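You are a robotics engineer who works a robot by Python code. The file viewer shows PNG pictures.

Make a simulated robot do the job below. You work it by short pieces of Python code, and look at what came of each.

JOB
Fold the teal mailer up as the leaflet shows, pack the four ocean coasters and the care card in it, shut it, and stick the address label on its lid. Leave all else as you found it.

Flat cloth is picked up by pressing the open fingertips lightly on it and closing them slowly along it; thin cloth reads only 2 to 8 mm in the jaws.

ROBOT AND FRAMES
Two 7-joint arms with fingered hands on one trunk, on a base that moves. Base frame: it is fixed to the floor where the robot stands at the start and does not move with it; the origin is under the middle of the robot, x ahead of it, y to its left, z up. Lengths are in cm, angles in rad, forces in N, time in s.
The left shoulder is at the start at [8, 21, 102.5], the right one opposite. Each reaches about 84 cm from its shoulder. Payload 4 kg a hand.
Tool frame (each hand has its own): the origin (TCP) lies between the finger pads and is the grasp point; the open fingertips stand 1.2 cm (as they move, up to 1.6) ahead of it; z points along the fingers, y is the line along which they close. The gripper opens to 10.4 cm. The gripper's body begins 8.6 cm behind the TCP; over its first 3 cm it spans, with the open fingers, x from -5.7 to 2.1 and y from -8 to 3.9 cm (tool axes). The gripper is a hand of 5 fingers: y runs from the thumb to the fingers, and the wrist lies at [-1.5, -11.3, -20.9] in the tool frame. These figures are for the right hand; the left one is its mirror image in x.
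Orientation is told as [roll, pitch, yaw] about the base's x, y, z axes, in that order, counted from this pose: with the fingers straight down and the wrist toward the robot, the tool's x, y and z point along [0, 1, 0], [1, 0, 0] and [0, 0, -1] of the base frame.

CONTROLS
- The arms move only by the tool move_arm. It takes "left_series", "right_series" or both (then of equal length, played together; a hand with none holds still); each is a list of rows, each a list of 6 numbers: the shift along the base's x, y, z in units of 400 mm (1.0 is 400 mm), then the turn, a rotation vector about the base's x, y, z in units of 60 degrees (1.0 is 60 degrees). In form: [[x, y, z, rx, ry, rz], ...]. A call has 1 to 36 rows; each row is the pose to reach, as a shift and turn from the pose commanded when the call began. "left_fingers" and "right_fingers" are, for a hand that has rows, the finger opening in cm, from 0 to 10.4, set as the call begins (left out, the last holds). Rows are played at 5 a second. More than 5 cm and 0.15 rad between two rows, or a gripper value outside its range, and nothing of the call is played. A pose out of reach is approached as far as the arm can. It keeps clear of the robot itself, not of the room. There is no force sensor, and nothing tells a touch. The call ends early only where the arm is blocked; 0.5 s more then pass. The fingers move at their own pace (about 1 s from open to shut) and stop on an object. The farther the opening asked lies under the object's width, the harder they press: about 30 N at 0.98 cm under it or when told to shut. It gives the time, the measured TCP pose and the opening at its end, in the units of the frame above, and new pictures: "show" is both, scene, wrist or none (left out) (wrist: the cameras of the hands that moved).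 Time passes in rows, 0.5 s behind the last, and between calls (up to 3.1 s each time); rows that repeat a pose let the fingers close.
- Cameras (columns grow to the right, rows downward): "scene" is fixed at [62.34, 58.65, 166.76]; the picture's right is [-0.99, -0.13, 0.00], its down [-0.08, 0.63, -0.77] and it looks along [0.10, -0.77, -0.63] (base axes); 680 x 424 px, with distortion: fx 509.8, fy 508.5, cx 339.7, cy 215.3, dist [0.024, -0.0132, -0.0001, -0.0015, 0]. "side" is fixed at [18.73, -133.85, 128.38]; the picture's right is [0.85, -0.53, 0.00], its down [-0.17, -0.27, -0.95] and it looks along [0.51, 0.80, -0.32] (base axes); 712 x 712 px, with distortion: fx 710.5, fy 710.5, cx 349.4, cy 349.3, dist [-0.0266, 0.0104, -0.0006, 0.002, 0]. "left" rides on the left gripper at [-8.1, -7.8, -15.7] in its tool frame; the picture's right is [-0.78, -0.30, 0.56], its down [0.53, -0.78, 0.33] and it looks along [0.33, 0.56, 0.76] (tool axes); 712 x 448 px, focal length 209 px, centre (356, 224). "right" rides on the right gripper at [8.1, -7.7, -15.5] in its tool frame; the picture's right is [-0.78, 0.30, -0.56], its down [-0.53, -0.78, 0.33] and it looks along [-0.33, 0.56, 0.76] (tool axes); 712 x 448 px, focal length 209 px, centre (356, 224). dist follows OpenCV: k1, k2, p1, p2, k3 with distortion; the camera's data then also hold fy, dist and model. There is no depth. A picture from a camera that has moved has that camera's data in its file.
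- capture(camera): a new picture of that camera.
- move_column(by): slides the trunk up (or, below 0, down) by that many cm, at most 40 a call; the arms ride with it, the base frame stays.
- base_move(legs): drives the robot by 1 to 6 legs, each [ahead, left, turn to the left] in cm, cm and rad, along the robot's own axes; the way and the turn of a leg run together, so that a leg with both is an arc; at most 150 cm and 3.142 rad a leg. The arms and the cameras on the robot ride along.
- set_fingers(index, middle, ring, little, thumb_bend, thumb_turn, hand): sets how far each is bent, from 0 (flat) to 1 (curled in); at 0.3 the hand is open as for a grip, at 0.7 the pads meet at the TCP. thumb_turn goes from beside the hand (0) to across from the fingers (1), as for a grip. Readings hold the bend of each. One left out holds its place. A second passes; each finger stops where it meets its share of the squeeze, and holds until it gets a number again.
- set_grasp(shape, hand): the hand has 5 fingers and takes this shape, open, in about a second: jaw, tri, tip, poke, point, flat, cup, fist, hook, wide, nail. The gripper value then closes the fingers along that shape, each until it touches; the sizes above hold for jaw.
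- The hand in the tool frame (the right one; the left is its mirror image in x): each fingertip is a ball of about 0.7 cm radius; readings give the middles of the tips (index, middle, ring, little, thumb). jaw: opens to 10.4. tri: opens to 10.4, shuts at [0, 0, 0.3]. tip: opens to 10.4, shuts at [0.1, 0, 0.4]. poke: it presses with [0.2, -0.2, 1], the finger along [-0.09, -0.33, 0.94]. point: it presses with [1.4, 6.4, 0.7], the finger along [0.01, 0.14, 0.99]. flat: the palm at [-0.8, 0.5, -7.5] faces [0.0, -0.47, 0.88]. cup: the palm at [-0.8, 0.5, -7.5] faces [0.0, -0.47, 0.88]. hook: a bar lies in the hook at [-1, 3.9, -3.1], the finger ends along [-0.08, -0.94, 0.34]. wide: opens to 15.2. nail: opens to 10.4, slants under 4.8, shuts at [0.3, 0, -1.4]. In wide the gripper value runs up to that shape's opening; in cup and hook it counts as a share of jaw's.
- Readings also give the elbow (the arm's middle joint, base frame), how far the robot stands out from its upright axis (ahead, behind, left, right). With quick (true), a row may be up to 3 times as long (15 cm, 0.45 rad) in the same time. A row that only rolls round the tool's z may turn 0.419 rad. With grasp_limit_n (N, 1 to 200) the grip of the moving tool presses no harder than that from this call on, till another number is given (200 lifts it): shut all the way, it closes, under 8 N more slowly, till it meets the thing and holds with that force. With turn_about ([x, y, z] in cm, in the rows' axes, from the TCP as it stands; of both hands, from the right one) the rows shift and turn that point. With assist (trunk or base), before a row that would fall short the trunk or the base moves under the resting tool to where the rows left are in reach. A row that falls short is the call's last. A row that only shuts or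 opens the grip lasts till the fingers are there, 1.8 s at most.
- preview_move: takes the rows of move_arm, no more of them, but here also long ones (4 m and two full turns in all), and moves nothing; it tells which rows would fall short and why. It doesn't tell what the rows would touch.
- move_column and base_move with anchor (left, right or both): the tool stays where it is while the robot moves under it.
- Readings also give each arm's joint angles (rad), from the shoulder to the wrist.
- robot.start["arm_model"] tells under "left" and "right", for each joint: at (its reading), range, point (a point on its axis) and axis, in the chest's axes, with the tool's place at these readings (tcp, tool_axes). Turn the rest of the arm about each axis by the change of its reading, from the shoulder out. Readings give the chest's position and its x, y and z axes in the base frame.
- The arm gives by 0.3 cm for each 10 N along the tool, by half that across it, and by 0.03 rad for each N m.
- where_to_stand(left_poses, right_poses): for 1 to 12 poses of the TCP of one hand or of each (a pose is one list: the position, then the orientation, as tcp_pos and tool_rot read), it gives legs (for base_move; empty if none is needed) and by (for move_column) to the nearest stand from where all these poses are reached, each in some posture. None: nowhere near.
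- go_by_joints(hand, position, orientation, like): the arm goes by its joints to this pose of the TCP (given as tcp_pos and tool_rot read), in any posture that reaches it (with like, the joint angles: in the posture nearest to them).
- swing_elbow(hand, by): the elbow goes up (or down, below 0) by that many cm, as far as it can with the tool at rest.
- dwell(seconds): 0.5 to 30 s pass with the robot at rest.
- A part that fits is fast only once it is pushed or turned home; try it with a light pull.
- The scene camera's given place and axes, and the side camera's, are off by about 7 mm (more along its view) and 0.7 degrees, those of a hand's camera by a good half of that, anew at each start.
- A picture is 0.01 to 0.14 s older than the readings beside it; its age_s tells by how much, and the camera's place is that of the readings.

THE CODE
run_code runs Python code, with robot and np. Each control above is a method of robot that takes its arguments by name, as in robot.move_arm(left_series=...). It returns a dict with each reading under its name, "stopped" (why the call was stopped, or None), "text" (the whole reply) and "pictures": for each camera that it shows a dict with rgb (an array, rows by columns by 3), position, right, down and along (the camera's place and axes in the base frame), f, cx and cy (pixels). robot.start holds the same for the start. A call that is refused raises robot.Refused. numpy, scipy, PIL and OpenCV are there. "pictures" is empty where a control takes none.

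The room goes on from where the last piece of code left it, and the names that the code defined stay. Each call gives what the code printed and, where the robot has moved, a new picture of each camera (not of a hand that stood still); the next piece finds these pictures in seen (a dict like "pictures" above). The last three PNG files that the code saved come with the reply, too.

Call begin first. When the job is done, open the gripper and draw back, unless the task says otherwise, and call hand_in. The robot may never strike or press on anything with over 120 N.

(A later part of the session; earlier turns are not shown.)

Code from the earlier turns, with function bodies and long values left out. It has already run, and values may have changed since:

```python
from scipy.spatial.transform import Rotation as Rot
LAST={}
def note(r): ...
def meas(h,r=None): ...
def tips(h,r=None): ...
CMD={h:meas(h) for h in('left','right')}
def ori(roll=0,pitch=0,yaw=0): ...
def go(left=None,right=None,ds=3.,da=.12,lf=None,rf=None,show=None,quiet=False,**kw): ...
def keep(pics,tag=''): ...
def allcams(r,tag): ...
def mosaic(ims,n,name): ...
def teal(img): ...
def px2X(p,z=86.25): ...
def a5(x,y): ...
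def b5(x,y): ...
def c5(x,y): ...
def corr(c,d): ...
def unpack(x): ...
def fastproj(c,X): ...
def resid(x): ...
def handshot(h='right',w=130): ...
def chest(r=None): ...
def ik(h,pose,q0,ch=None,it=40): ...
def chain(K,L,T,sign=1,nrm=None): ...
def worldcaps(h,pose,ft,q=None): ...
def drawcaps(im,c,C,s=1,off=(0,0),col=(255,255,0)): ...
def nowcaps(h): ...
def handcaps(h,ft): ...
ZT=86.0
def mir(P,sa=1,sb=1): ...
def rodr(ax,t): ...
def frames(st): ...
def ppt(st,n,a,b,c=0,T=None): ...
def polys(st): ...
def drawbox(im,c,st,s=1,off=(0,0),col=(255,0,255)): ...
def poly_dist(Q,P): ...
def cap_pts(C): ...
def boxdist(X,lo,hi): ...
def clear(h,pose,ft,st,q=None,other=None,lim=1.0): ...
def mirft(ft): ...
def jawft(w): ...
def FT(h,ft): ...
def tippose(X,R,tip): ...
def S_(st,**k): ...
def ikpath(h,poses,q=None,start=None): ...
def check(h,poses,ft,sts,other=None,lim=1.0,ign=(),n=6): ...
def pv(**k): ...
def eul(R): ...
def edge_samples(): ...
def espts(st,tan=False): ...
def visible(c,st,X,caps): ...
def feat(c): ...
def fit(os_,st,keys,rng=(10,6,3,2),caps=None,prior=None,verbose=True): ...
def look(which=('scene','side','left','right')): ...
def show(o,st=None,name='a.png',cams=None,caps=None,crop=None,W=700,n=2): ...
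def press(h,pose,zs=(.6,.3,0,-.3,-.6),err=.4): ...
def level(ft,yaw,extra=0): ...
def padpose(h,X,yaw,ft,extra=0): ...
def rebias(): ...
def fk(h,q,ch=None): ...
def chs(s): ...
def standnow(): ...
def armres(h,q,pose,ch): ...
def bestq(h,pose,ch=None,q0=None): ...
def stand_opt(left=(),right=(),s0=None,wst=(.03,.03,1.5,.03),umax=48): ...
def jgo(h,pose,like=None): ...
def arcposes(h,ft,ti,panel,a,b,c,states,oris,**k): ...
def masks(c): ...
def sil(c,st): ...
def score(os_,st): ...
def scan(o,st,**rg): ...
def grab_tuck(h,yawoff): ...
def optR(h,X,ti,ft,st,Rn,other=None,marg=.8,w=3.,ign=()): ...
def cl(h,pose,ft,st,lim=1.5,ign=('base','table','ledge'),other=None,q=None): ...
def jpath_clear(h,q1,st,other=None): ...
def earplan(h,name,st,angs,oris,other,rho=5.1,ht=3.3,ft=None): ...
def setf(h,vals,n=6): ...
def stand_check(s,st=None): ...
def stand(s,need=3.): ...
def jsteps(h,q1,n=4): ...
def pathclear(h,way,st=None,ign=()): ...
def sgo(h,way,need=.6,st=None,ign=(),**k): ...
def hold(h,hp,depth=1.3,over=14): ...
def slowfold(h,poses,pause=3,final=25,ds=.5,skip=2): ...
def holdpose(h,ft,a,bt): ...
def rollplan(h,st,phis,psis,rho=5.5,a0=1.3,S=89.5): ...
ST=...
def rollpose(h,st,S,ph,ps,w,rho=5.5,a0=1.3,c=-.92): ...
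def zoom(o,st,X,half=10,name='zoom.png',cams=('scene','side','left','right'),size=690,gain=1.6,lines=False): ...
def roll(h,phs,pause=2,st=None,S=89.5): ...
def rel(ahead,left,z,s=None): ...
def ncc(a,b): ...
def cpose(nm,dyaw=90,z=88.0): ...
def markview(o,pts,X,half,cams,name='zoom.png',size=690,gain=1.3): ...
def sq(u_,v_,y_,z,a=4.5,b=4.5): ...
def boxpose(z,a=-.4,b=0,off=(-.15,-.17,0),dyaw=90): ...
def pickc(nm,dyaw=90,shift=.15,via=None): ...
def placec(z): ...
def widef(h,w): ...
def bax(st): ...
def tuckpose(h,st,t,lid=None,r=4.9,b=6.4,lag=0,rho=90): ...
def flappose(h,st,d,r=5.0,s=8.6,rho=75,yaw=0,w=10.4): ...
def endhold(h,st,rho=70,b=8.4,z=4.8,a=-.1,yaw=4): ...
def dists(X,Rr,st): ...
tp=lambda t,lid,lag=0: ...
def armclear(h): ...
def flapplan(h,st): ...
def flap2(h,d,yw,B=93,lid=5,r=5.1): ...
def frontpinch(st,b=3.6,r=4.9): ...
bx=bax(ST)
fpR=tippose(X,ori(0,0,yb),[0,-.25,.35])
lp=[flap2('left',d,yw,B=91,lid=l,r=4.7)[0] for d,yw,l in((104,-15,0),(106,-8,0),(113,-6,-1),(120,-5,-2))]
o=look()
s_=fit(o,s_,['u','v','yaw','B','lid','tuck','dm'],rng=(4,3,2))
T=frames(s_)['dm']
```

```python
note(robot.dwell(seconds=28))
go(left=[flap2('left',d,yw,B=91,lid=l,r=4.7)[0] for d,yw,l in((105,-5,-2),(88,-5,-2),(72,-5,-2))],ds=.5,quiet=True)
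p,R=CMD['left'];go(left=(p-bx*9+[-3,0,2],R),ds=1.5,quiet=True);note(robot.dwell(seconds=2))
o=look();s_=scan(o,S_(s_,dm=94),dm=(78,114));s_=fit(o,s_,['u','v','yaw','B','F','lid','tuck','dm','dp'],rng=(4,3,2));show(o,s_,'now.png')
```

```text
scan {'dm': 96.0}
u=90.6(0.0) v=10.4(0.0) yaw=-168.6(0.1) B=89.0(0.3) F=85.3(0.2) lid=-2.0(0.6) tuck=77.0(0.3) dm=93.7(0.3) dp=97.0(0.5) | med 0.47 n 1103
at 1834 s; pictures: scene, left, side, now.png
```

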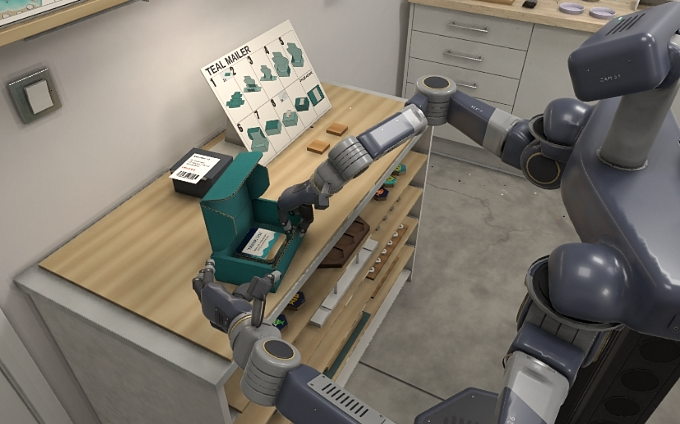

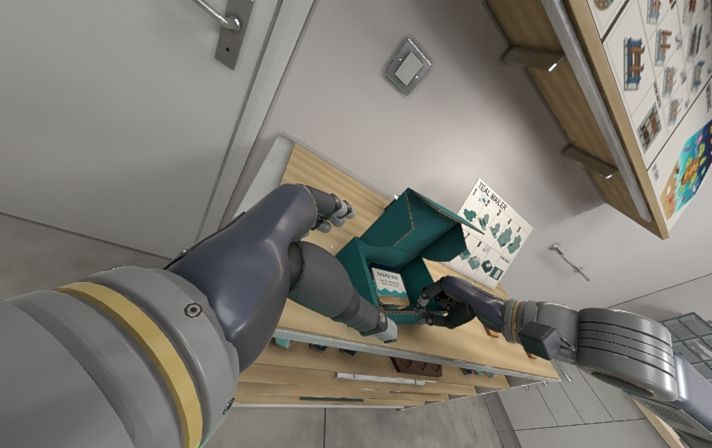

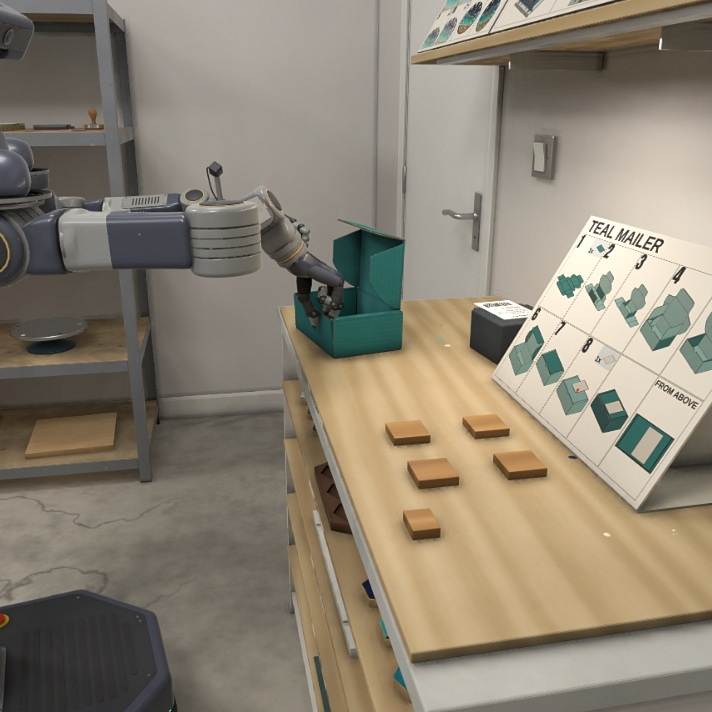

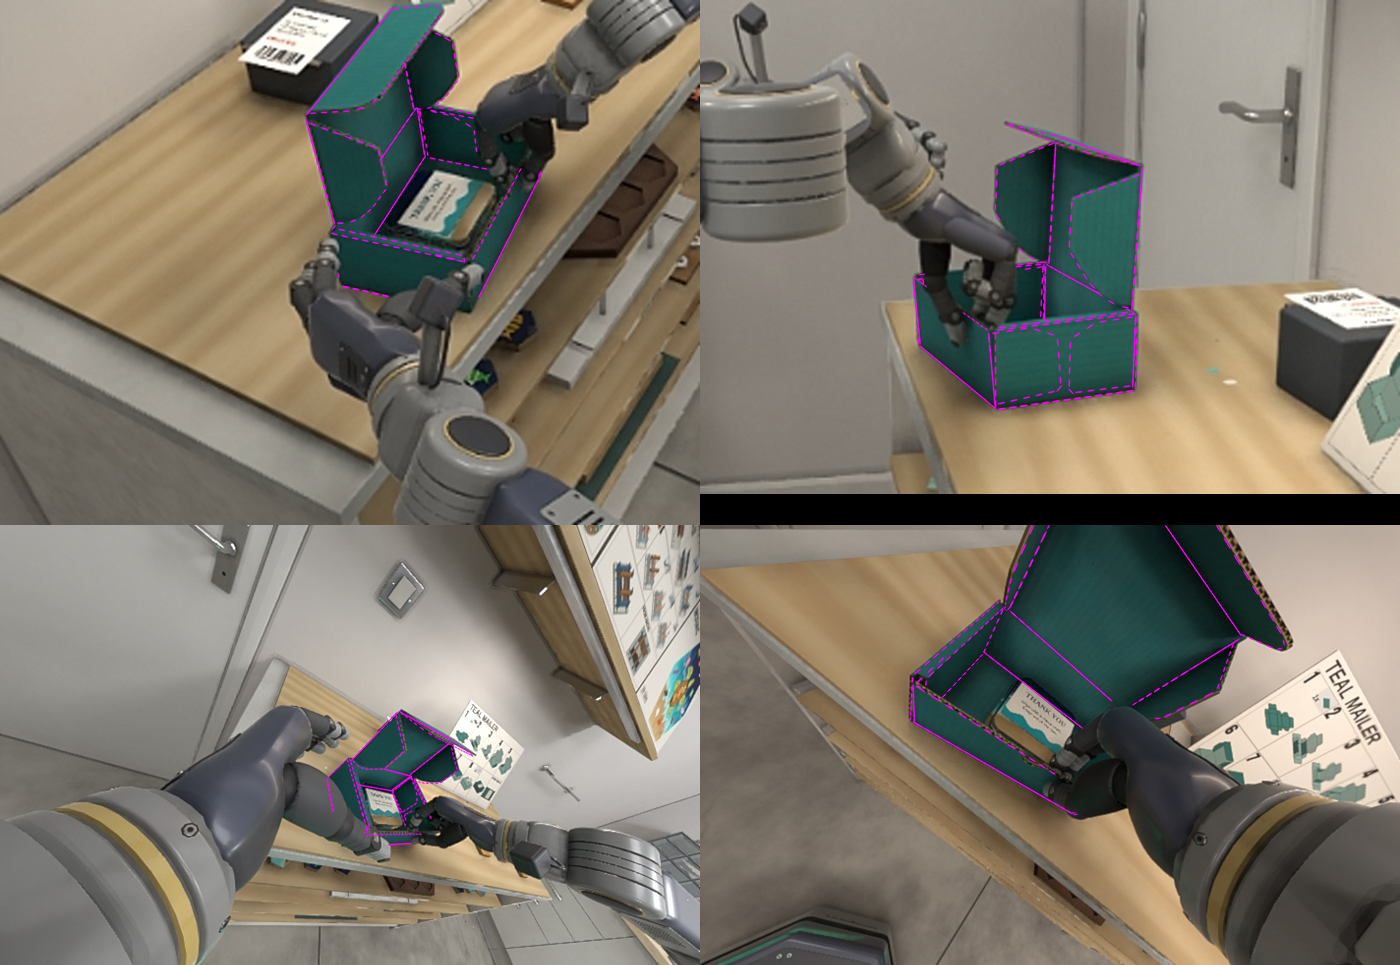

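```python
ST.update({k:s_[k] for k in('u','v','yaw','B','F','lid','tuck','dm','dp')});yb=ST['yaw']+180;bx=bax(ST);fa=frames(ST)['base'][0][:,0]
go(right=fpR,ds=.3,quiet=True);go(right=[fpR]*4,rf=3.0,quiet=True,grasp_limit_n=20)
sgo('right',[(fpR[0]+[0,0,5],fpR[1]),(fpR[0]+fa*6+bx*16+[0,0,9],ori(0,0,yb+45))],need=.3)
note(robot.set_grasp(shape='jaw',hand='right'))
SPR=setf('right',(.12,.19,.12,.25,0,0));print(SPR)
def spinepose(st,ft,a=2.5,b=10.15,pitch=-32):
    R=ori(0,pitch,st['yaw']+180+90);X=ppt(st,'base',a,b);X[2]=ZT+7.45+.75;return tippose(X,R,ft[1])
spR=spinepose(ST,SPR);T=frames(ST)['base'];print((((spR[0]+SPR@spR[1].T)-T[1])@T[0]).round(2))
def closepose(st,th,t=None,psi=None,w=None,s=9.4,r=3.3,b=-1.0,B=91):
    s_=S_(st,B=B,lid=th+90-B,tuck=t if t is not None else st['tuck'])
    X1=ppt(s_,'lid',-13.68-s,b,-.92);X2=ppt(s_,'tuck',-26.63-r,b,-.9);d=X1-X2
    if psi is None:
        fa=frames(st)['base'][0][:,0];psi=-np.degrees(np.arctan2(d[2],-d@fa));w=np.linalg.norm(d)-1.4
    R=ori(0,psi,st['yaw']+180);ft=FT('left',jawft(w))
    return tippose(X1,R,ft[1]*[0,1,1]),s_,psi,w
oth=worldcaps('right',spR,SPR);CP=[]
for th,t,psi,w in((-9,None,12,9),(0,None,12,9),(15,None,8,9),(30,None,4,8),(38,77,None,None),(45,92,None,None),(52,107,None,None),(60,107,None,None),(68,104,None,None),(80,92,-25,9),(90,90,-30,9)):
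    p,s_,psi,w=closepose(ST,th,t,psi,w);CP.append(p)
    if th<0:s_=ST
    print(th,t,'psi %.0f w %.1f'%(psi,w),p[0].round(1),cl('left',p,FT('left',jawft(w)),s_,1.0,other=oth),'| R',cl('right',spR,SPR,s_,.8,ign=('Pp','Sp','Ip','eFp','eBp')))
s4,q4=stand_opt(left=[CP[0],CP[3],CP[7],CP[-1]],right=[spR],s0=[32,0,.2,118])
```

```text
[[ 0.91  8.41 -1.2 ]
 [-1.03  7.7   0.04]
 [-2.95  8.38 -1.16]
 [-4.56  6.02 -2.17]
 [10.76 -4.46 -8.83]]
[[ 4.44 10.2   9.48]
 [ 2.5  10.15  8.05]
 [ 0.58 10.21  9.43]
 [-1.03 12.75  9.03]
 [14.29 25.16  9.13]]
-9 None psi 12 w 9.0 [ 94.2  12.1 103.8] m3/lid:0.2 m3/tuck:0.2 p3/lid:0.5 p3/tuck:0.5 t3/lid:0.6 m4/tuck:0.7 t3/tuck:0.8 t0/lid:0.8 | R 
0 None psi 12 w 9.0 [ 92.8  11.9 104.1] m3/lid:-0.2 m3/tuck:-0.2 t3/lid:0.1 t1/lid:0.1 t0/lid:0.1 t2/lid:0.2 t3/tuck:0.2 m0/lid:0.5 | R 
15 None psi 8 w 9.0 [ 90.3  11.4 103.6] t1/lid:0.1 t0/lid:0.1 t2/lid:0.3 m3/lid:0.5 m3/tuck:0.5 t3/lid:0.6 m0/lid:0.8 t3/tuck:0.8 | R 
30 None psi 4 w 8.0 [ 88.4  11.  102.5] t4/tuck:-0.3 t1/lid:0.1 t0/lid:0.1 t2/lid:0.3 | R 
38 77 psi 15 w 5.1 [ 88.8  11.1 102.4] t1/lid:0.1 t4/tuck:0.1 t0/lid:0.1 t2/lid:0.4 | R t2/dp:0.7
45 92 psi 1 w 4.7 [ 87.9  10.9 100.9] t1/lid:0.1 t4/tuck:0.1 t0/lid:0.1 t2/lid:0.4 | R t2/dp:0.6
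52 107 psi -14 w 4.1 [87.3 10.8 99.4] t4/tuck:0.1 t1/lid:0.1 t0/lid:0.1 t2/lid:0.4 | R t2/dp:0.5 t1/dp:0.7 t0/dp:0.8
60 107 psi -22 w 4.1 [86.6 10.6 98. ] t4/tuck:0.1 t1/lid:0.1 t0/lid:0.1 t2/lid:0.4 | R t2/dp:0.4 t1/dp:0.6 t0/dp:0.6
68 104 psi -28 w 4.3 [85.9 10.5 96.6] t4/tuck:0.1 t1/lid:0.1 t0/lid:0.1 t2/lid:0.4 t4/F:0.9 | R t2/dp:0.2 t2/lid:0.3 t0/dp:0.4 t1/dp:0.4
80 92 psi -25 w 9.0 [83.1  9.9 93.9] t1/lid:0.1 t0/lid:0.1 t2/lid:0.4 | R t1/dp:0.2 t1/lid:0.3 t0/dp:0.3 t0/lid:0.3 t2/dp:0.7 t2/lid:0.7
90 90 psi -30 w 9.0 [82.9  9.9 91.9] t1/lid:0.1 t0/lid:0.1 t2/lid:0.5 | R t1/dp:0.6 t1/lid:0.6
stand 34.6 -11.1 16.0 121.3 cost 0.8
  left [ 0.19  1.49 -1.19  0.97  1.02 -1.48  0.62] 0.1
  left [ 0.39  1.38 -1.24  1.45  0.88 -1.5   0.87] 0.1
  left [ 0.59  1.03 -1.47  1.84  0.16 -1.29  1.11] 0.1
  left [ 0.75  0.92 -1.86  1.9  -0.28 -1.19  1.43] 0.2
  right [ 0.68  0.95 -1.15  0.92  2.06 -1.34 -1.58] 0.1
at 1847 s; pictures: scene, right, side
```

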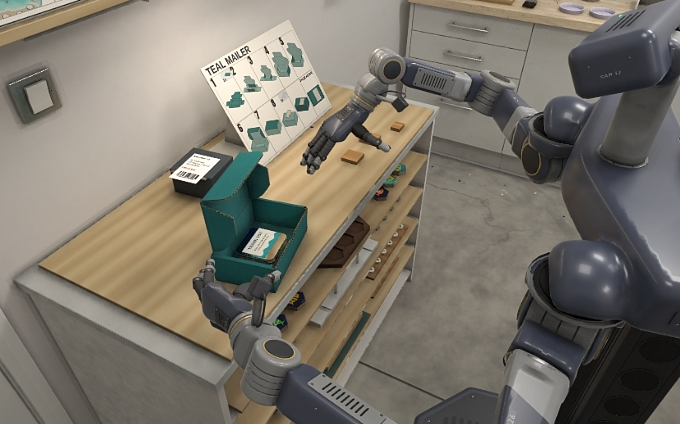

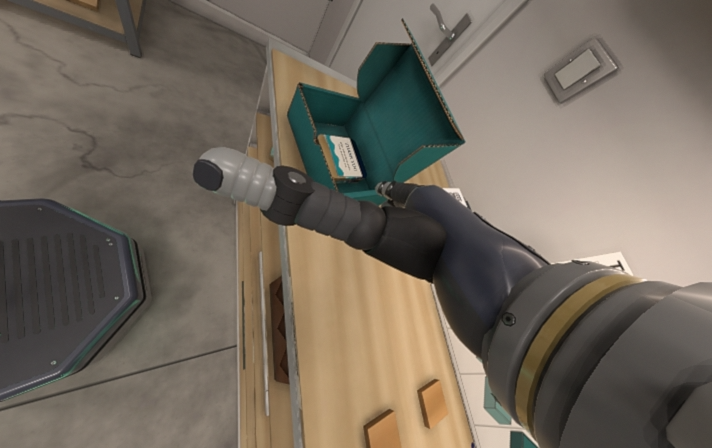

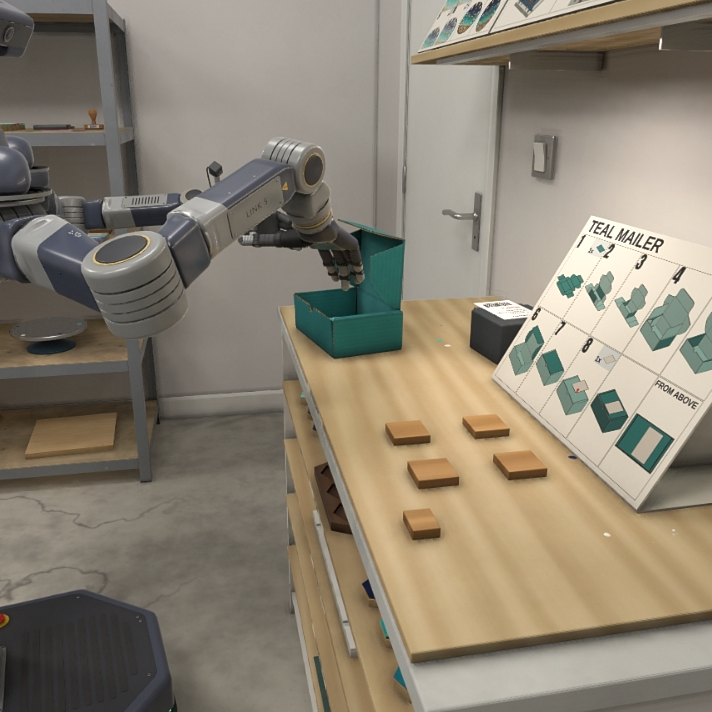

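```python
SPR=setf('right',(0,.5,0,.5,.35,1));print(SPR)
def spinepose(st,ft,a=2.6,b=10.3,pitch=-3):
    R=ori(0,pitch,st['yaw']+180+90);X=ppt(st,'base',a,b);X[2]=ZT+7.45+.75;return tippose(X,R,(ft[0]+ft[2])/2)
spR=spinepose(ST,SPR);T=frames(ST)['base'];print((((spR[0]+SPR@spR[1].T)-T[1])@T[0]).round(2))
oth=worldcaps('right',spR,SPR);CP=[]
PLAN=((-9,None,4,9),(0,None,4,9),(15,None,2,9),(30,None,2,9),(38,77,None,None),(45,92,None,None),(52,107,None,None),(60,107,None,None),(68,104,None,None),(80,92,-20,9),(90,90,-20,9))
for th,t,psi,w in PLAN:
    p,s_,psi,w=closepose(ST,th,t,psi,w);CP.append(p)
    if th<0:s_=ST
    print(th,t,'psi %.0f w %.1f'%(psi,w),p[0].round(1),cl('left',p,FT('left',jawft(w)),s_,1.0,other=oth),'| R',cl('right',spR,SPR,s_,.8,ign=('Pp','Sp','Ip','eFp','eBp')))
s4,q4=stand_opt(left=[CP[0],CP[3],CP[7],CP[-1]],right=[spR],s0=[32,0,.2,118])
```

```text
[[ 1.22  9.72 -2.51]
 [-1.13  3.42  0.39]
 [-3.38  9.8  -2.37]
 [-4.2   3.49 -1.35]
 [ 0.04 -5.39  0.32]]
[[ 4.9  10.34  8.12]
 [ 2.55 16.48  4.89]
 [ 0.3  10.26  7.98]
 [-0.52 16.5   6.63]
 [ 3.72 25.28  4.5 ]]
-9 None psi 4 w 9.0 [ 94.   12.1 103.1] m3/lid:-0.3 m3/tuck:-0.3 p3/tuck:0.1 p3/lid:0.1 t3/lid:0.2 p0/lid:0.4 p0/tuck:0.4 t3/tuck:0.5 | R 
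0 None psi 4 w 9.0 [ 92.6  11.8 103.4] m3/lid:-0.7 m3/tuck:-0.6 t3/lid:-0.4 t3/tuck:-0.1 p0/lid:0.0 p0/tuck:0.0 m0/lid:0.1 t0/lid:0.1 | R 
15 None psi 2 w 9.0 [ 90.2  11.3 103.1] t1/lid:0.1 t0/lid:0.1 m3/lid:0.1 m3/tuck:0.1 t2/lid:0.2 t3/lid:0.3 t3/tuck:0.5 m0/lid:0.6 | R 
30 None psi 2 w 9.0 [ 87.9  10.9 102.4] t1/lid:0.1 t0/lid:0.1 t2/lid:0.3 t4/tuck:0.7 m0/lid:0.9 | R 
38 77 psi 15 w 5.1 [ 88.8  11.1 102.4] t1/lid:0.1 t4/tuck:0.1 t0/lid:0.1 t2/lid:0.4 | R 
45 92 psi 1 w 4.7 [ 87.9  10.9 100.9] t1/lid:0.1 t4/tuck:0.1 t0/lid:0.1 t2/lid:0.4 | R t2/dp:0.8
52 107 psi -14 w 4.1 [87.3 10.8 99.4] t4/tuck:0.1 t1/lid:0.1 t0/lid:0.1 t2/lid:0.4 | R t2/dp:0.7
60 107 psi -22 w 4.1 [86.6 10.6 98. ] t4/tuck:0.1 t1/lid:0.1 t0/lid:0.1 t2/lid:0.4 | R t2/dp:0.6
68 104 psi -28 w 4.3 [85.9 10.5 96.6] t4/tuck:0.1 t1/lid:0.1 t0/lid:0.1 t2/lid:0.4 t4/F:0.9 | R t2/dp:0.5 t0/dp:0.7
80 92 psi -20 w 9.0 [82.9  9.9 94.3] t1/lid:0.1 t0/lid:0.1 t2/lid:0.5 | R t2/dp:0.3 t2/lid:0.3 t0/dp:0.5 t0/lid:0.7
90 90 psi -20 w 9.0 [82.6  9.8 92.7] t1/lid:0.1 t0/lid:0.1 t2/lid:0.5 | R t2/dp:0.6 t2/lid:0.6 t0/dp:0.8 t0/lid:0.8
stand 32.7 -11.4 15.8 122.7 cost 0.6
  left [ 0.23  1.4  -1.19  1.07  0.87 -1.36  0.68] 0.1
  left [ 0.38  1.33 -1.25  1.43  0.81 -1.45  0.86] 0.1
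  left [ 0.57  1.01 -1.46  1.76  0.15 -1.23  1.1 ] 0.1
  left [ 0.67  0.93 -1.66  1.82  0.02 -1.21  1.21] 0.2
  right [ 0.6   1.13 -1.2   1.    1.66 -1.36 -1.24] 0.1
at 1851 s; pictures: scene, right, side
```

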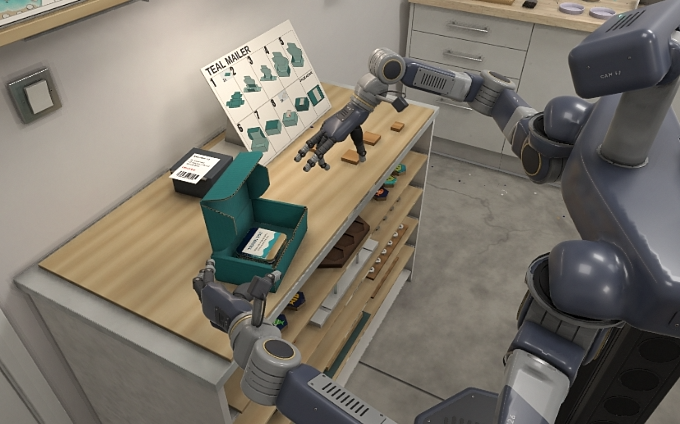

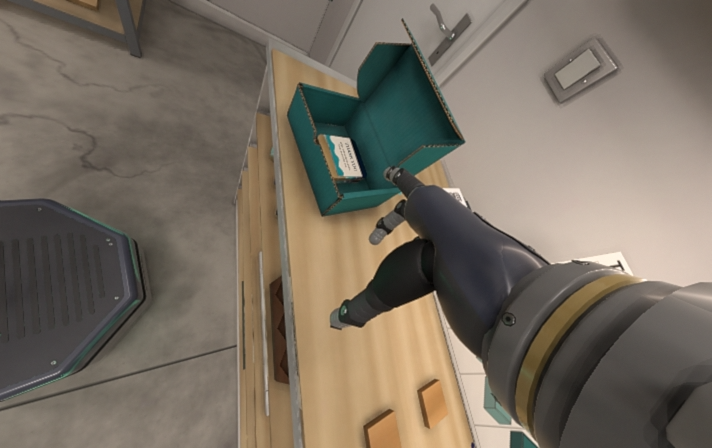

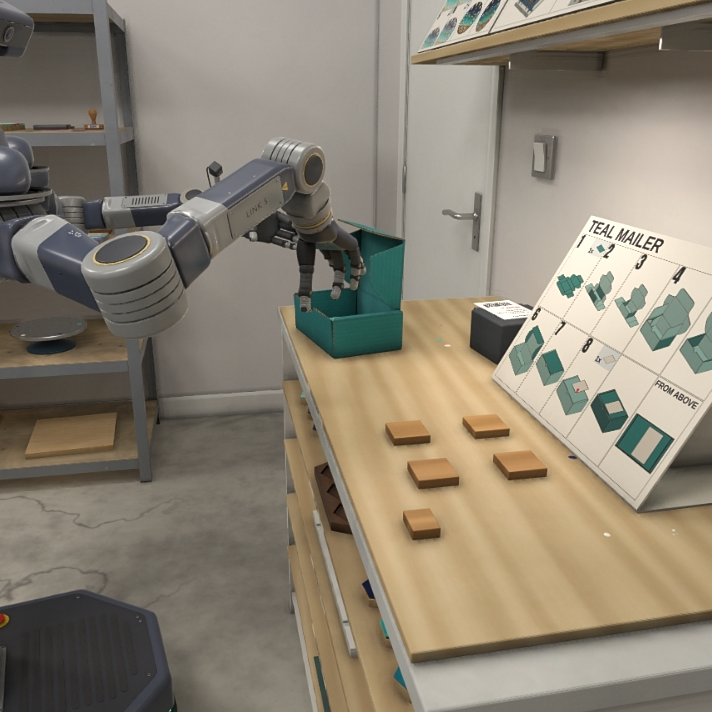

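```python
p,R=CMD['left'];sgo('left',[(p+[-14,6,4],ori(-20,0,yb-15))])
stand([32.7,-10,np.radians(15),122])
sgo('right',[(spR[0]+bx*3+[0,0,6],spR[1]),(spR[0]+[0,0,1.5],spR[1])],need=.3)
o=look();s_=fit(o,ST,['u','v','yaw','B','F','lid','tuck','dm','dp'],rng=(4,3,2))
T=frames(s_)['base'];print((((tips('right'))-T[1])@T[0]).round(2))
ST.update({k:s_[k] for k in('u','v','yaw','B','F','lid','tuck','dm','dp')});yb=ST['yaw']+180;bx=bax(ST);fa=frames(ST)['base'][0][:,0]
spR=spinepose(ST,np.array(LAST['right_fingertips']))
go(right=(spR[0]+[0,0,.6],spR[1]),ds=.5,quiet=True)
go(right=(spR[0]+[0,0,-.8],spR[1]),ds=.25,quiet=True);note(robot.dwell(seconds=1))
T=frames(ST)['base'];print((((tips('right'))-T[1])@T[0]).round(2),meas('right')[0]-CMD['right'][0],LAST['right_fingertips'])
o=look();zoom(o,ST,ppt(ST,'base',2,10,7),half=9)
```

```text
sweep (7.2, 'right', 't2', 'dp')
stand now [ 32.56 -10.05] 15.1 122.0
u=90.7(0.0) v=10.3(0.0) yaw=-168.5(0.1) B=89.6(0.4) F=85.4(0.3) lid=-3.3(0.6) tuck=78.3(0.3) dm=90.5(0.8) dp=97.0(0.8) | med 0.37 n 1117
[[ 4.96 10.25  9.68]
 [ 2.62 16.4   6.46]
 [ 0.36 10.17  9.53]
 [-0.46 16.42  8.19]
 [ 3.79 25.2   6.09]]
[[ 4.73 10.39  7.8 ]
 [ 2.48 16.5   4.37]
 [ 0.55 10.4   7.43]
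 [-0.58 16.56  6.12]
 [ 3.7  25.29  3.86]] [0.05 0.   0.23] [[1.14, 9.72, -2.65], [-1.13, 3.42, 0.39], [-3.04, 9.71, -2.26], [-4.2, 3.49, -1.35], [0.04, -5.39, 0.32]]
at 1865 s; pictures: scene, right, left, side, zoom.png
```

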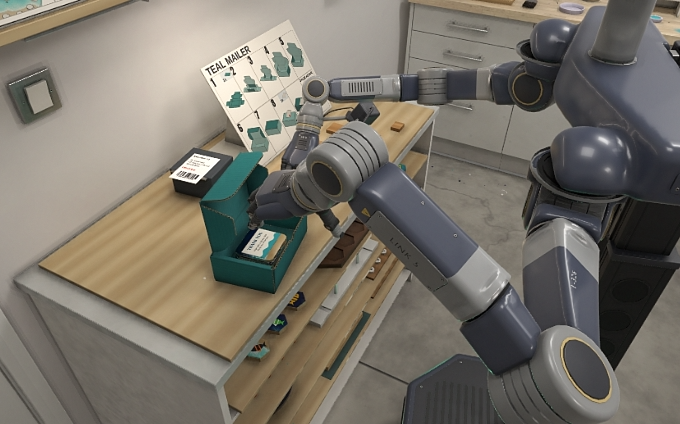

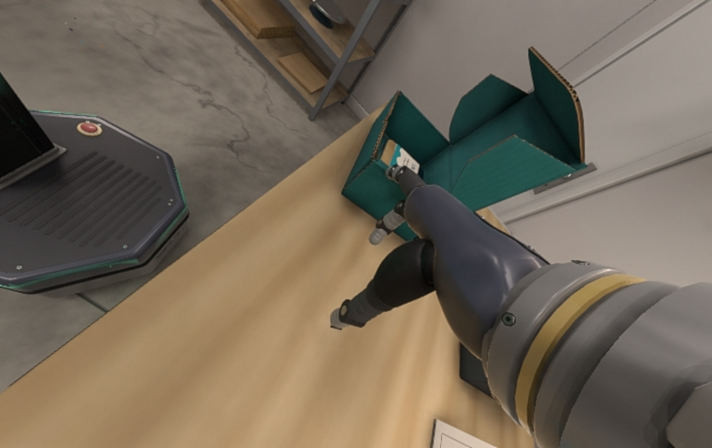

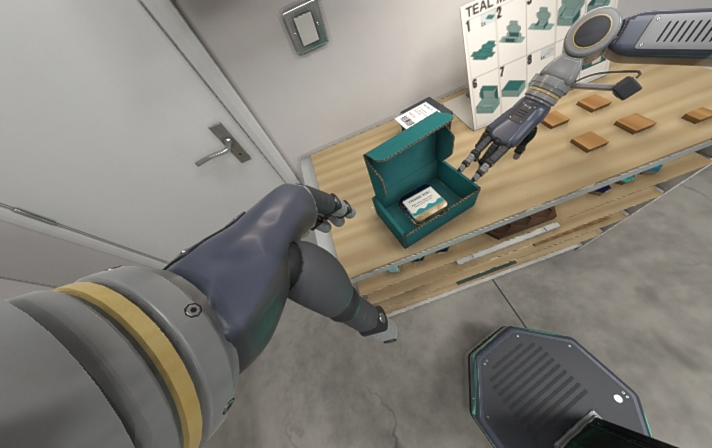

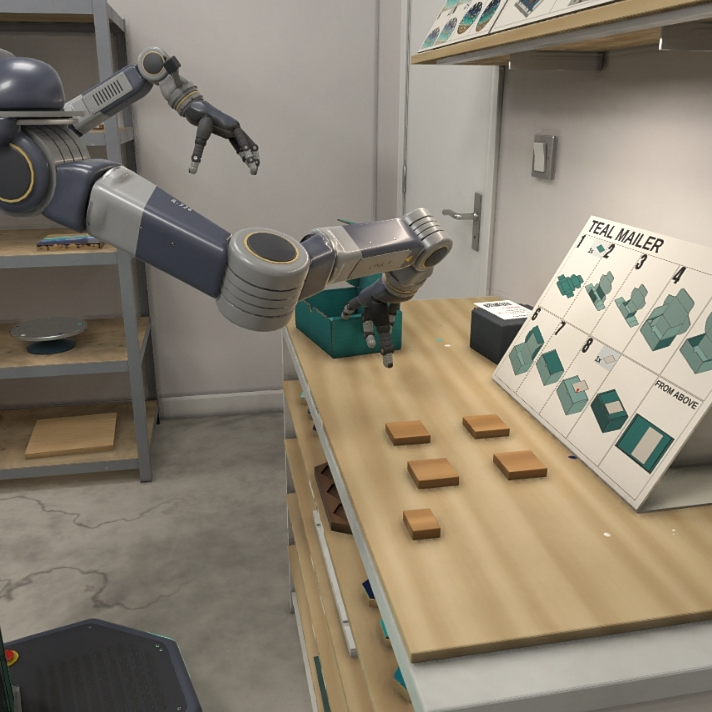

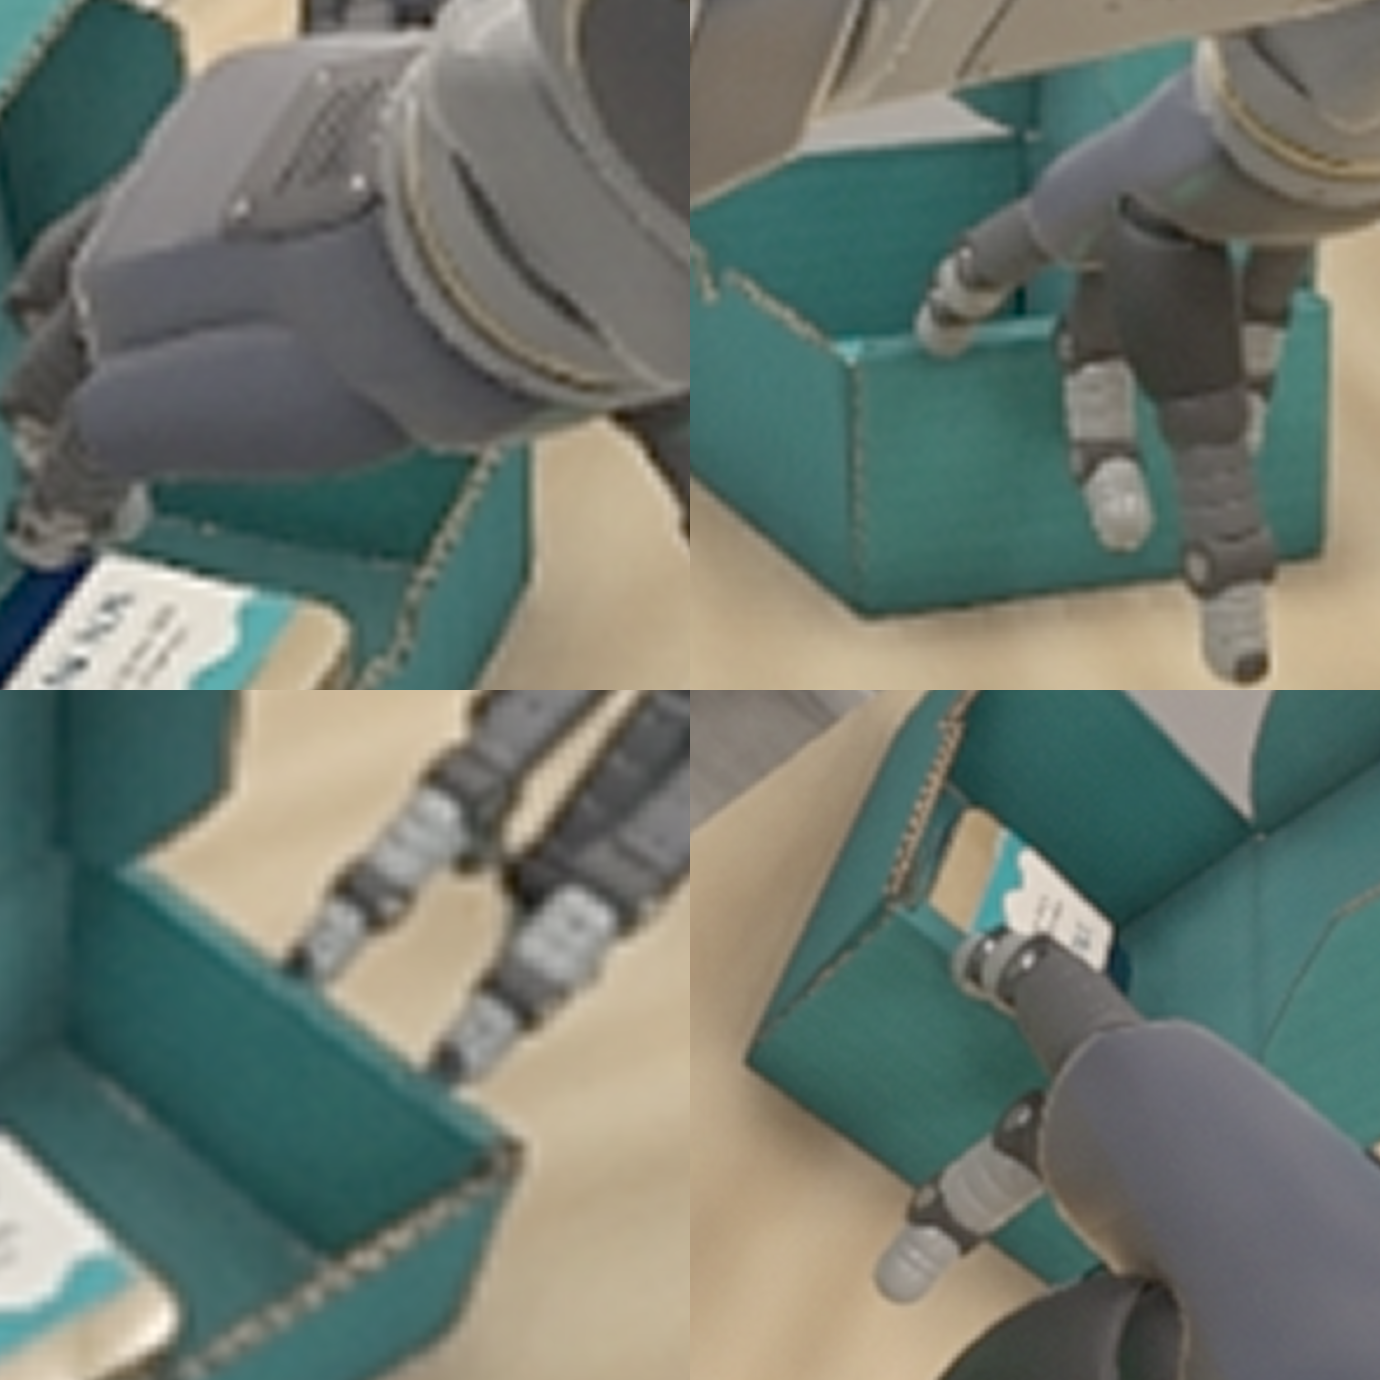

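```python
go(right=(spR[0]+[0,0,1.0],spR[1]),ds=.4,quiet=True)
o=look();s_=fit(o,ST,['u','v','yaw','B','F','lid'],rng=(4,3,2));ST.update({k:s_[k] for k in('u','v','yaw')})
spR=spinepose(ST,np.array(LAST['right_fingertips']),b=9.8)
go(right=(spR[0]+[0,0,.8],spR[1]),ds=.5,quiet=True)
T=frames(ST)['base']
for dz in (.3,-.1,-.5,-.8):
    go(right=(spR[0]+[0,0,dz],spR[1]),ds=.25,quiet=True)
    print(dz,(((tips('right'))-T[1])@T[0])[[0,2]].round(2).tolist(),meas('right')[0]-CMD['right'][0])
    if meas('right')[0][2]-CMD['right'][0][2]>.6:break
o=look();s_=fit(o,ST,['u','v','yaw'],rng=(4,3,2));zoom(o,ST,ppt(ST,'base',2,10,7),half=9,cams=('left','right'))
```

```text
u=90.6(0.0) v=10.4(0.0) yaw=-169.0(0.1) B=89.7(0.3) F=85.6(0.3) lid=-3.5(0.4) | med 0.36 n 1107
0.3 [[4.87, 9.99, 8.4], [0.5, 9.83, 8.32]] [-0.04 -0.12 -0.05]
-0.1 [[4.72, 9.85, 8.2], [0.15, 9.67, 8.41]] [ 0.07 -0.07  0.14]
-0.5 [[4.83, 9.67, 8.1], [0.31, 9.52, 8.24]] [ 0.01 -0.18 -0.02]
-0.8 [[4.93, 9.47, 8.13], [0.43, 9.3, 7.91]] [-0.2   0.23  0.42]
u=90.7(0.0) v=10.3(0.0) yaw=-169.1(0.1) | med 0.47 n 1070
at 1871 s; pictures: scene, right, side, zoom.png
```

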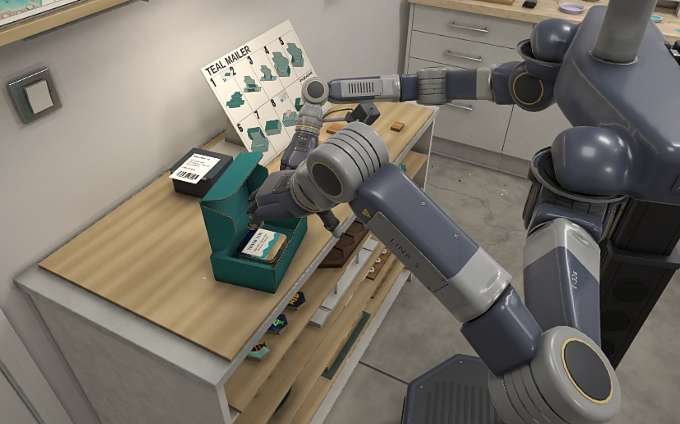

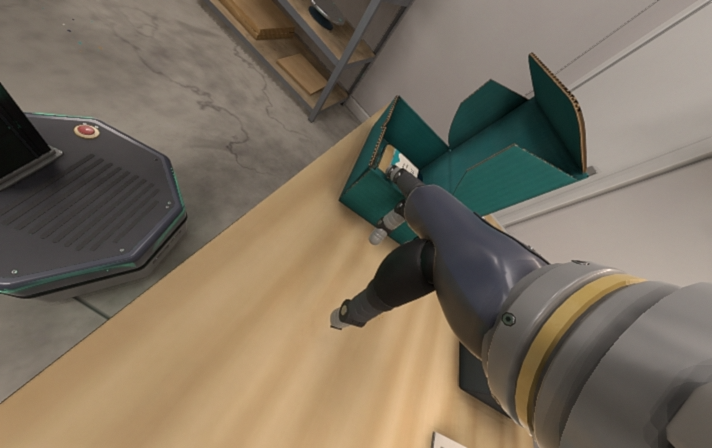

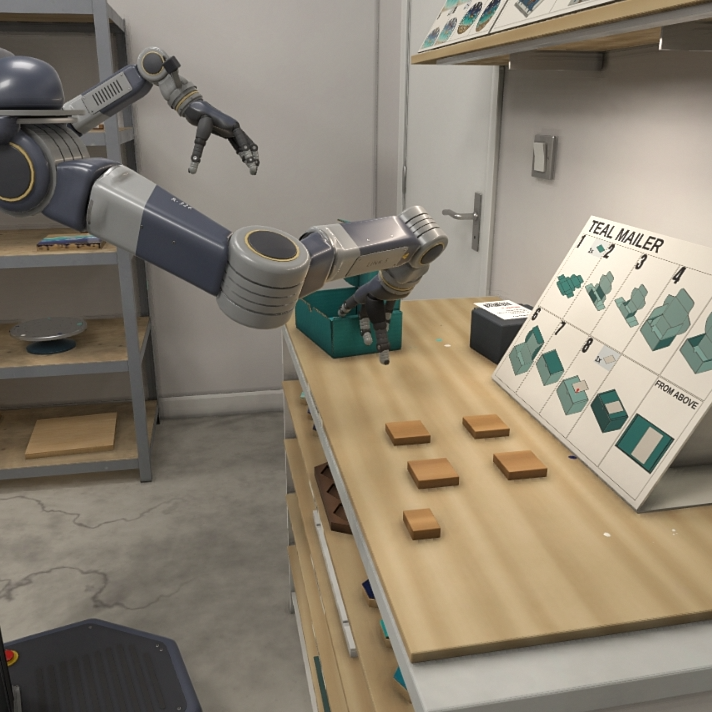

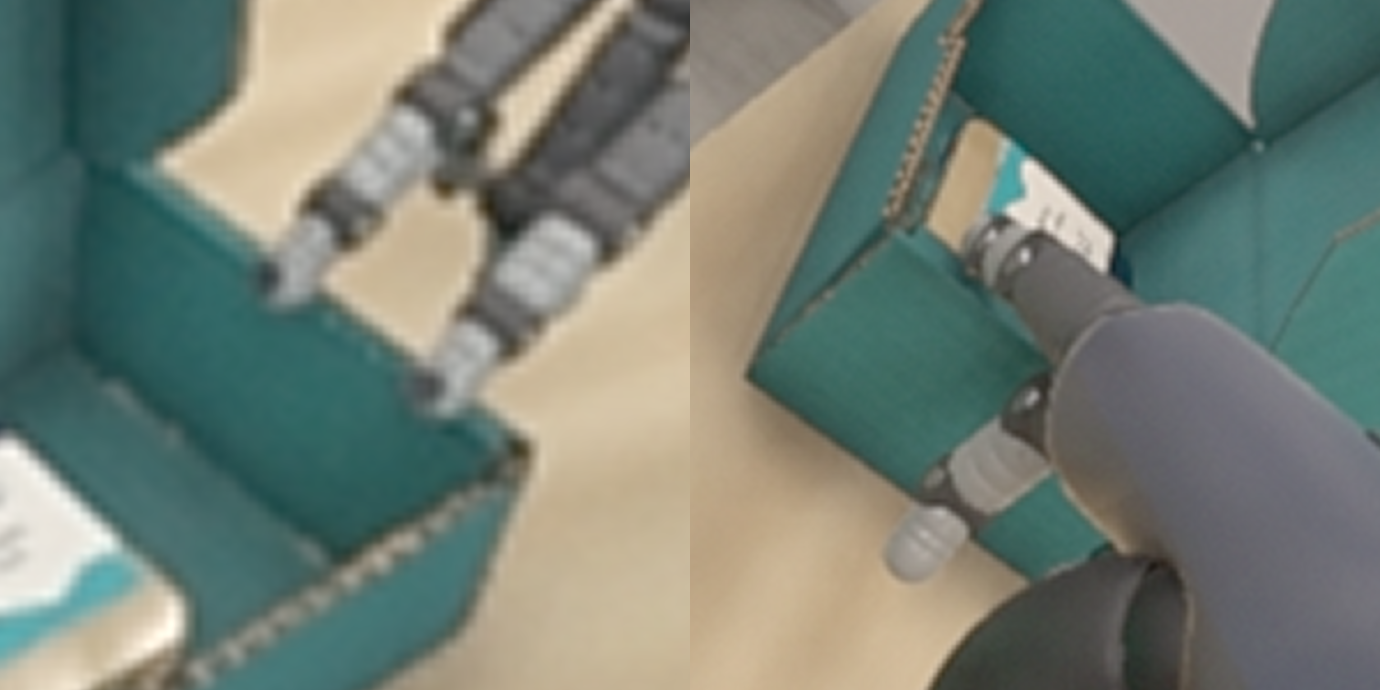

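```python
go(right=(spR[0]+[0,0,1.0],spR[1]),ds=.4,quiet=True);note(robot.dwell(seconds=.5))
ST.update({k:s_[k] for k in('u','v','yaw')});bx=bax(ST)
spR=spinepose(ST,np.array(LAST['right_fingertips']),a=3.0,b=10.05)
go(right=(spR[0]+[0,0,.8],spR[1]),ds=.5,quiet=True)
T=frames(ST)['base']
for dz,out in ((.3,0),(-.1,.1),(-.5,.25),(-.9,.4)):
    go(right=(spR[0]+[0,0,dz]+bx*out,spR[1]),ds=.25,quiet=True)
    print(dz,(((tips('right'))-T[1])@T[0])[[0,2]].round(2).tolist(),meas('right')[0]-CMD['right'][0],'%.1f'%np.degrees(Rot.from_matrix(meas('right')[1]@CMD['right'][1].T).magnitude()))
o=look();s_=fit(o,ST,['u','v','yaw'],rng=(4,3,2));zoom(o,ST,ppt(ST,'base',2,10,7),half=9,cams=('left','right'))
```

```text
0.3 [[5.21, 10.22, 8.3], [0.89, 10.18, 8.37]] [ 0.   -0.16  0.01] 0.2
-0.1 [[5.26, 10.35, 8.23], [0.81, 10.11, 8.09]] [-0.01 -0.11  0.13] 0.1
-0.5 [[5.36, 10.28, 8.02], [0.73, 9.95, 8.24]] [-0.05 -0.16  0.08] 0.2
-0.9 [[5.15, 10.22, 7.95], [0.61, 10.08, 7.95]] [ 0.05 -0.01  0.26] 0.7
u=90.6(0.0) v=10.4(0.0) yaw=-169.0(0.1) | med 0.48 n 1081
at 1877 s; pictures: scene, right, side, zoom.png
```

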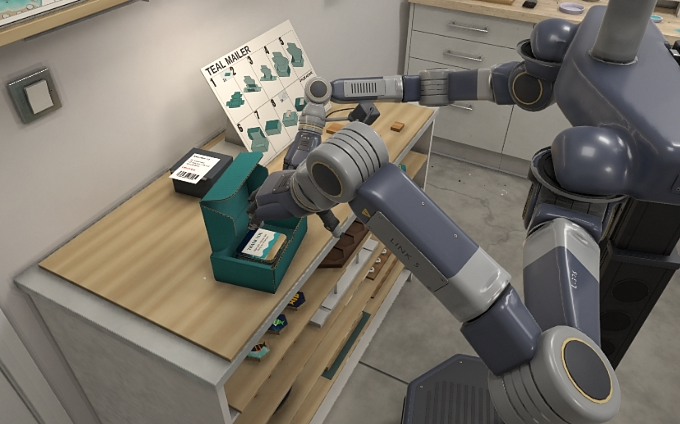

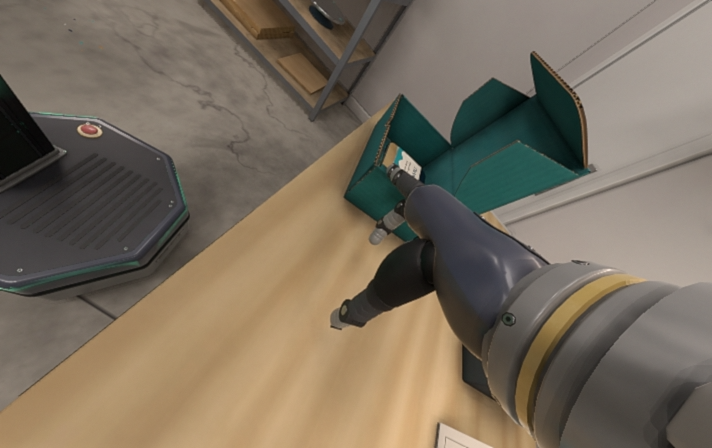

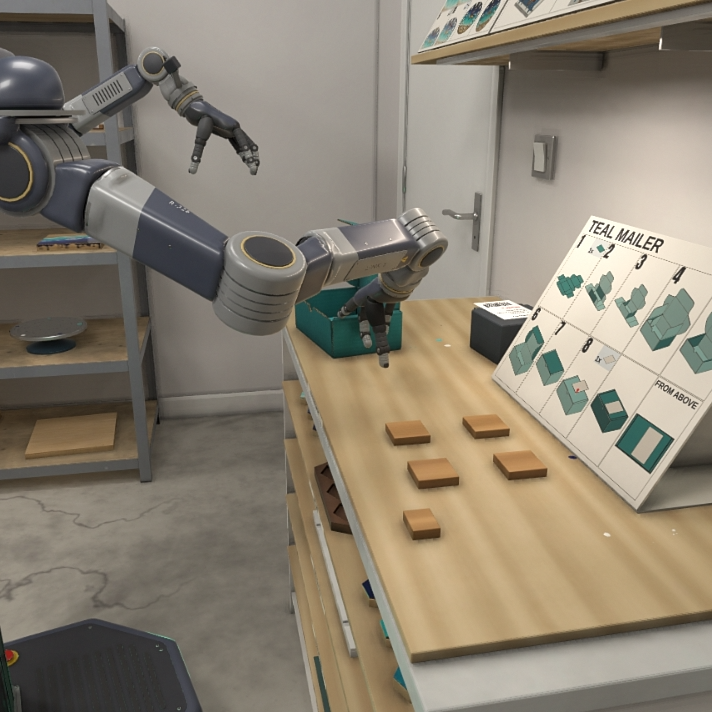

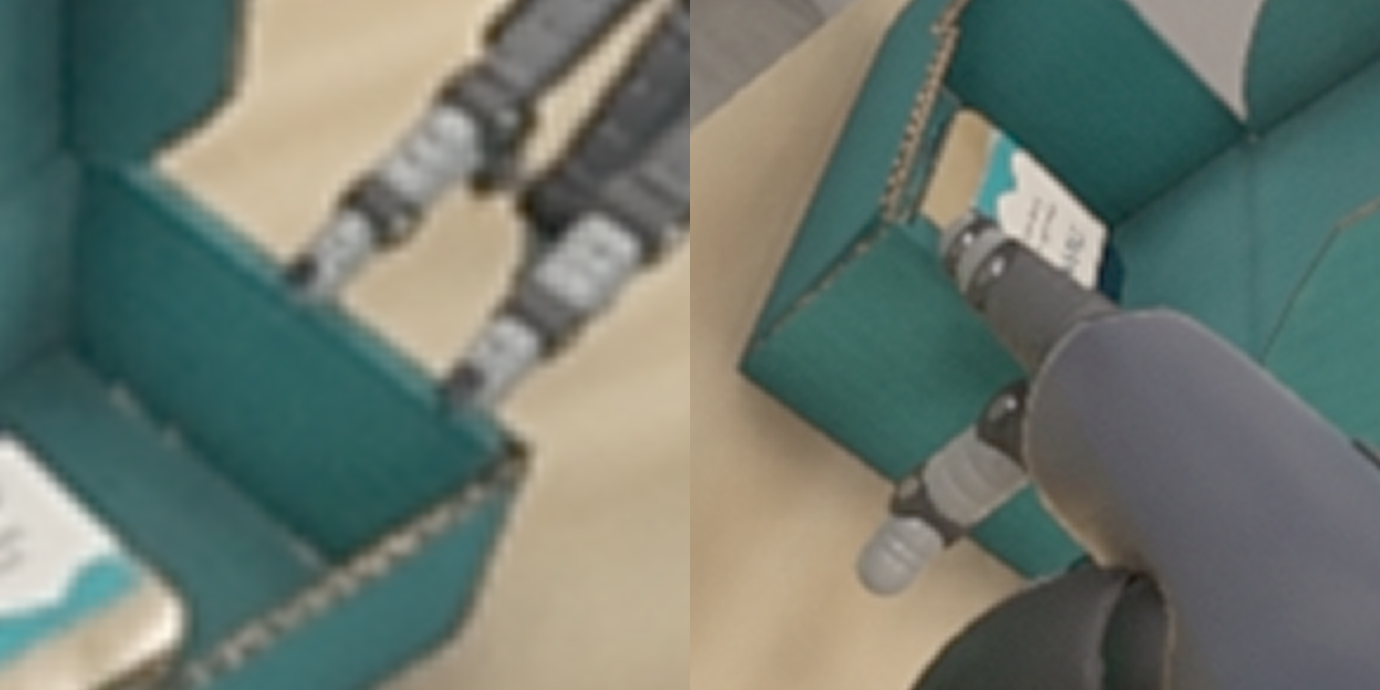

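```python
go(right=(spR[0]+[0,0,-1.2]+bx*.42,spR[1]),ds=.25,quiet=True)
print((((tips('right'))-T[1])@T[0])[[0,2]].round(2).tolist(),meas('right')[0]-CMD['right'][0])
ST.update({k:s_[k] for k in('u','v','yaw')});yb=ST['yaw']+180;fa=frames(ST)['base'][0][:,0]
cp=lambda *a,**k: closepose(ST,*a,b=0.0,**k)
p0=cp(-11,None,16,9.6)[0]
go(left=[CMD['left']]*2,lf=9.6,quiet=True);note(robot.dwell(seconds=.5))
way=[(p0[0]+fa*6+[0,0,12],ori(0,5,yb)),(p0[0]+[0,0,8],p0[1]),p0]
print(pathclear('left',way));pv(left=way+[cp(th,t,psi,w)[0] for th,t,psi,w in((15,None,12,9.6),(38,77,None,None),(60,107,None,None),(90,90,-20,9))])
sgo('left',way,need=.3,ds=2)
o=look();s_=fit(o,ST,['u','v','yaw','B','F','lid','tuck','dm','dp'],rng=(4,3,2));show(o,s_,'now.png')
T2=frames(s_)['lid'];print((((tips('left')-T2[1])@T2[0])-[-13.68,0,0]).round(1))
```

```text
[[5.15, 10.02, 8.01], [0.7, 9.99, 7.82]] [0.01 0.15 0.47]
(0.4, 'm4', 'tuck', '22/22')
every row is in reach
u=90.5(0.0) v=11.1(0.0) yaw=-169.8(0.1) B=89.0(0.4) F=87.7(0.2) lid=-1.6(0.6) tuck=77.2(0.3) dm=91.7(1.5) dp=95.2(0.3) | med 0.37 n 999
[[ -9.1   1.1  -1.8]
 [ -9.1  -0.5  -1.9]
 [ -9.4  -2.1  -2. ]
 [-11.3  -3.6  -2.1]
 [-12.    0.6   8.8]]
at 1886 s; pictures: scene, right, left, side, now.png
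```

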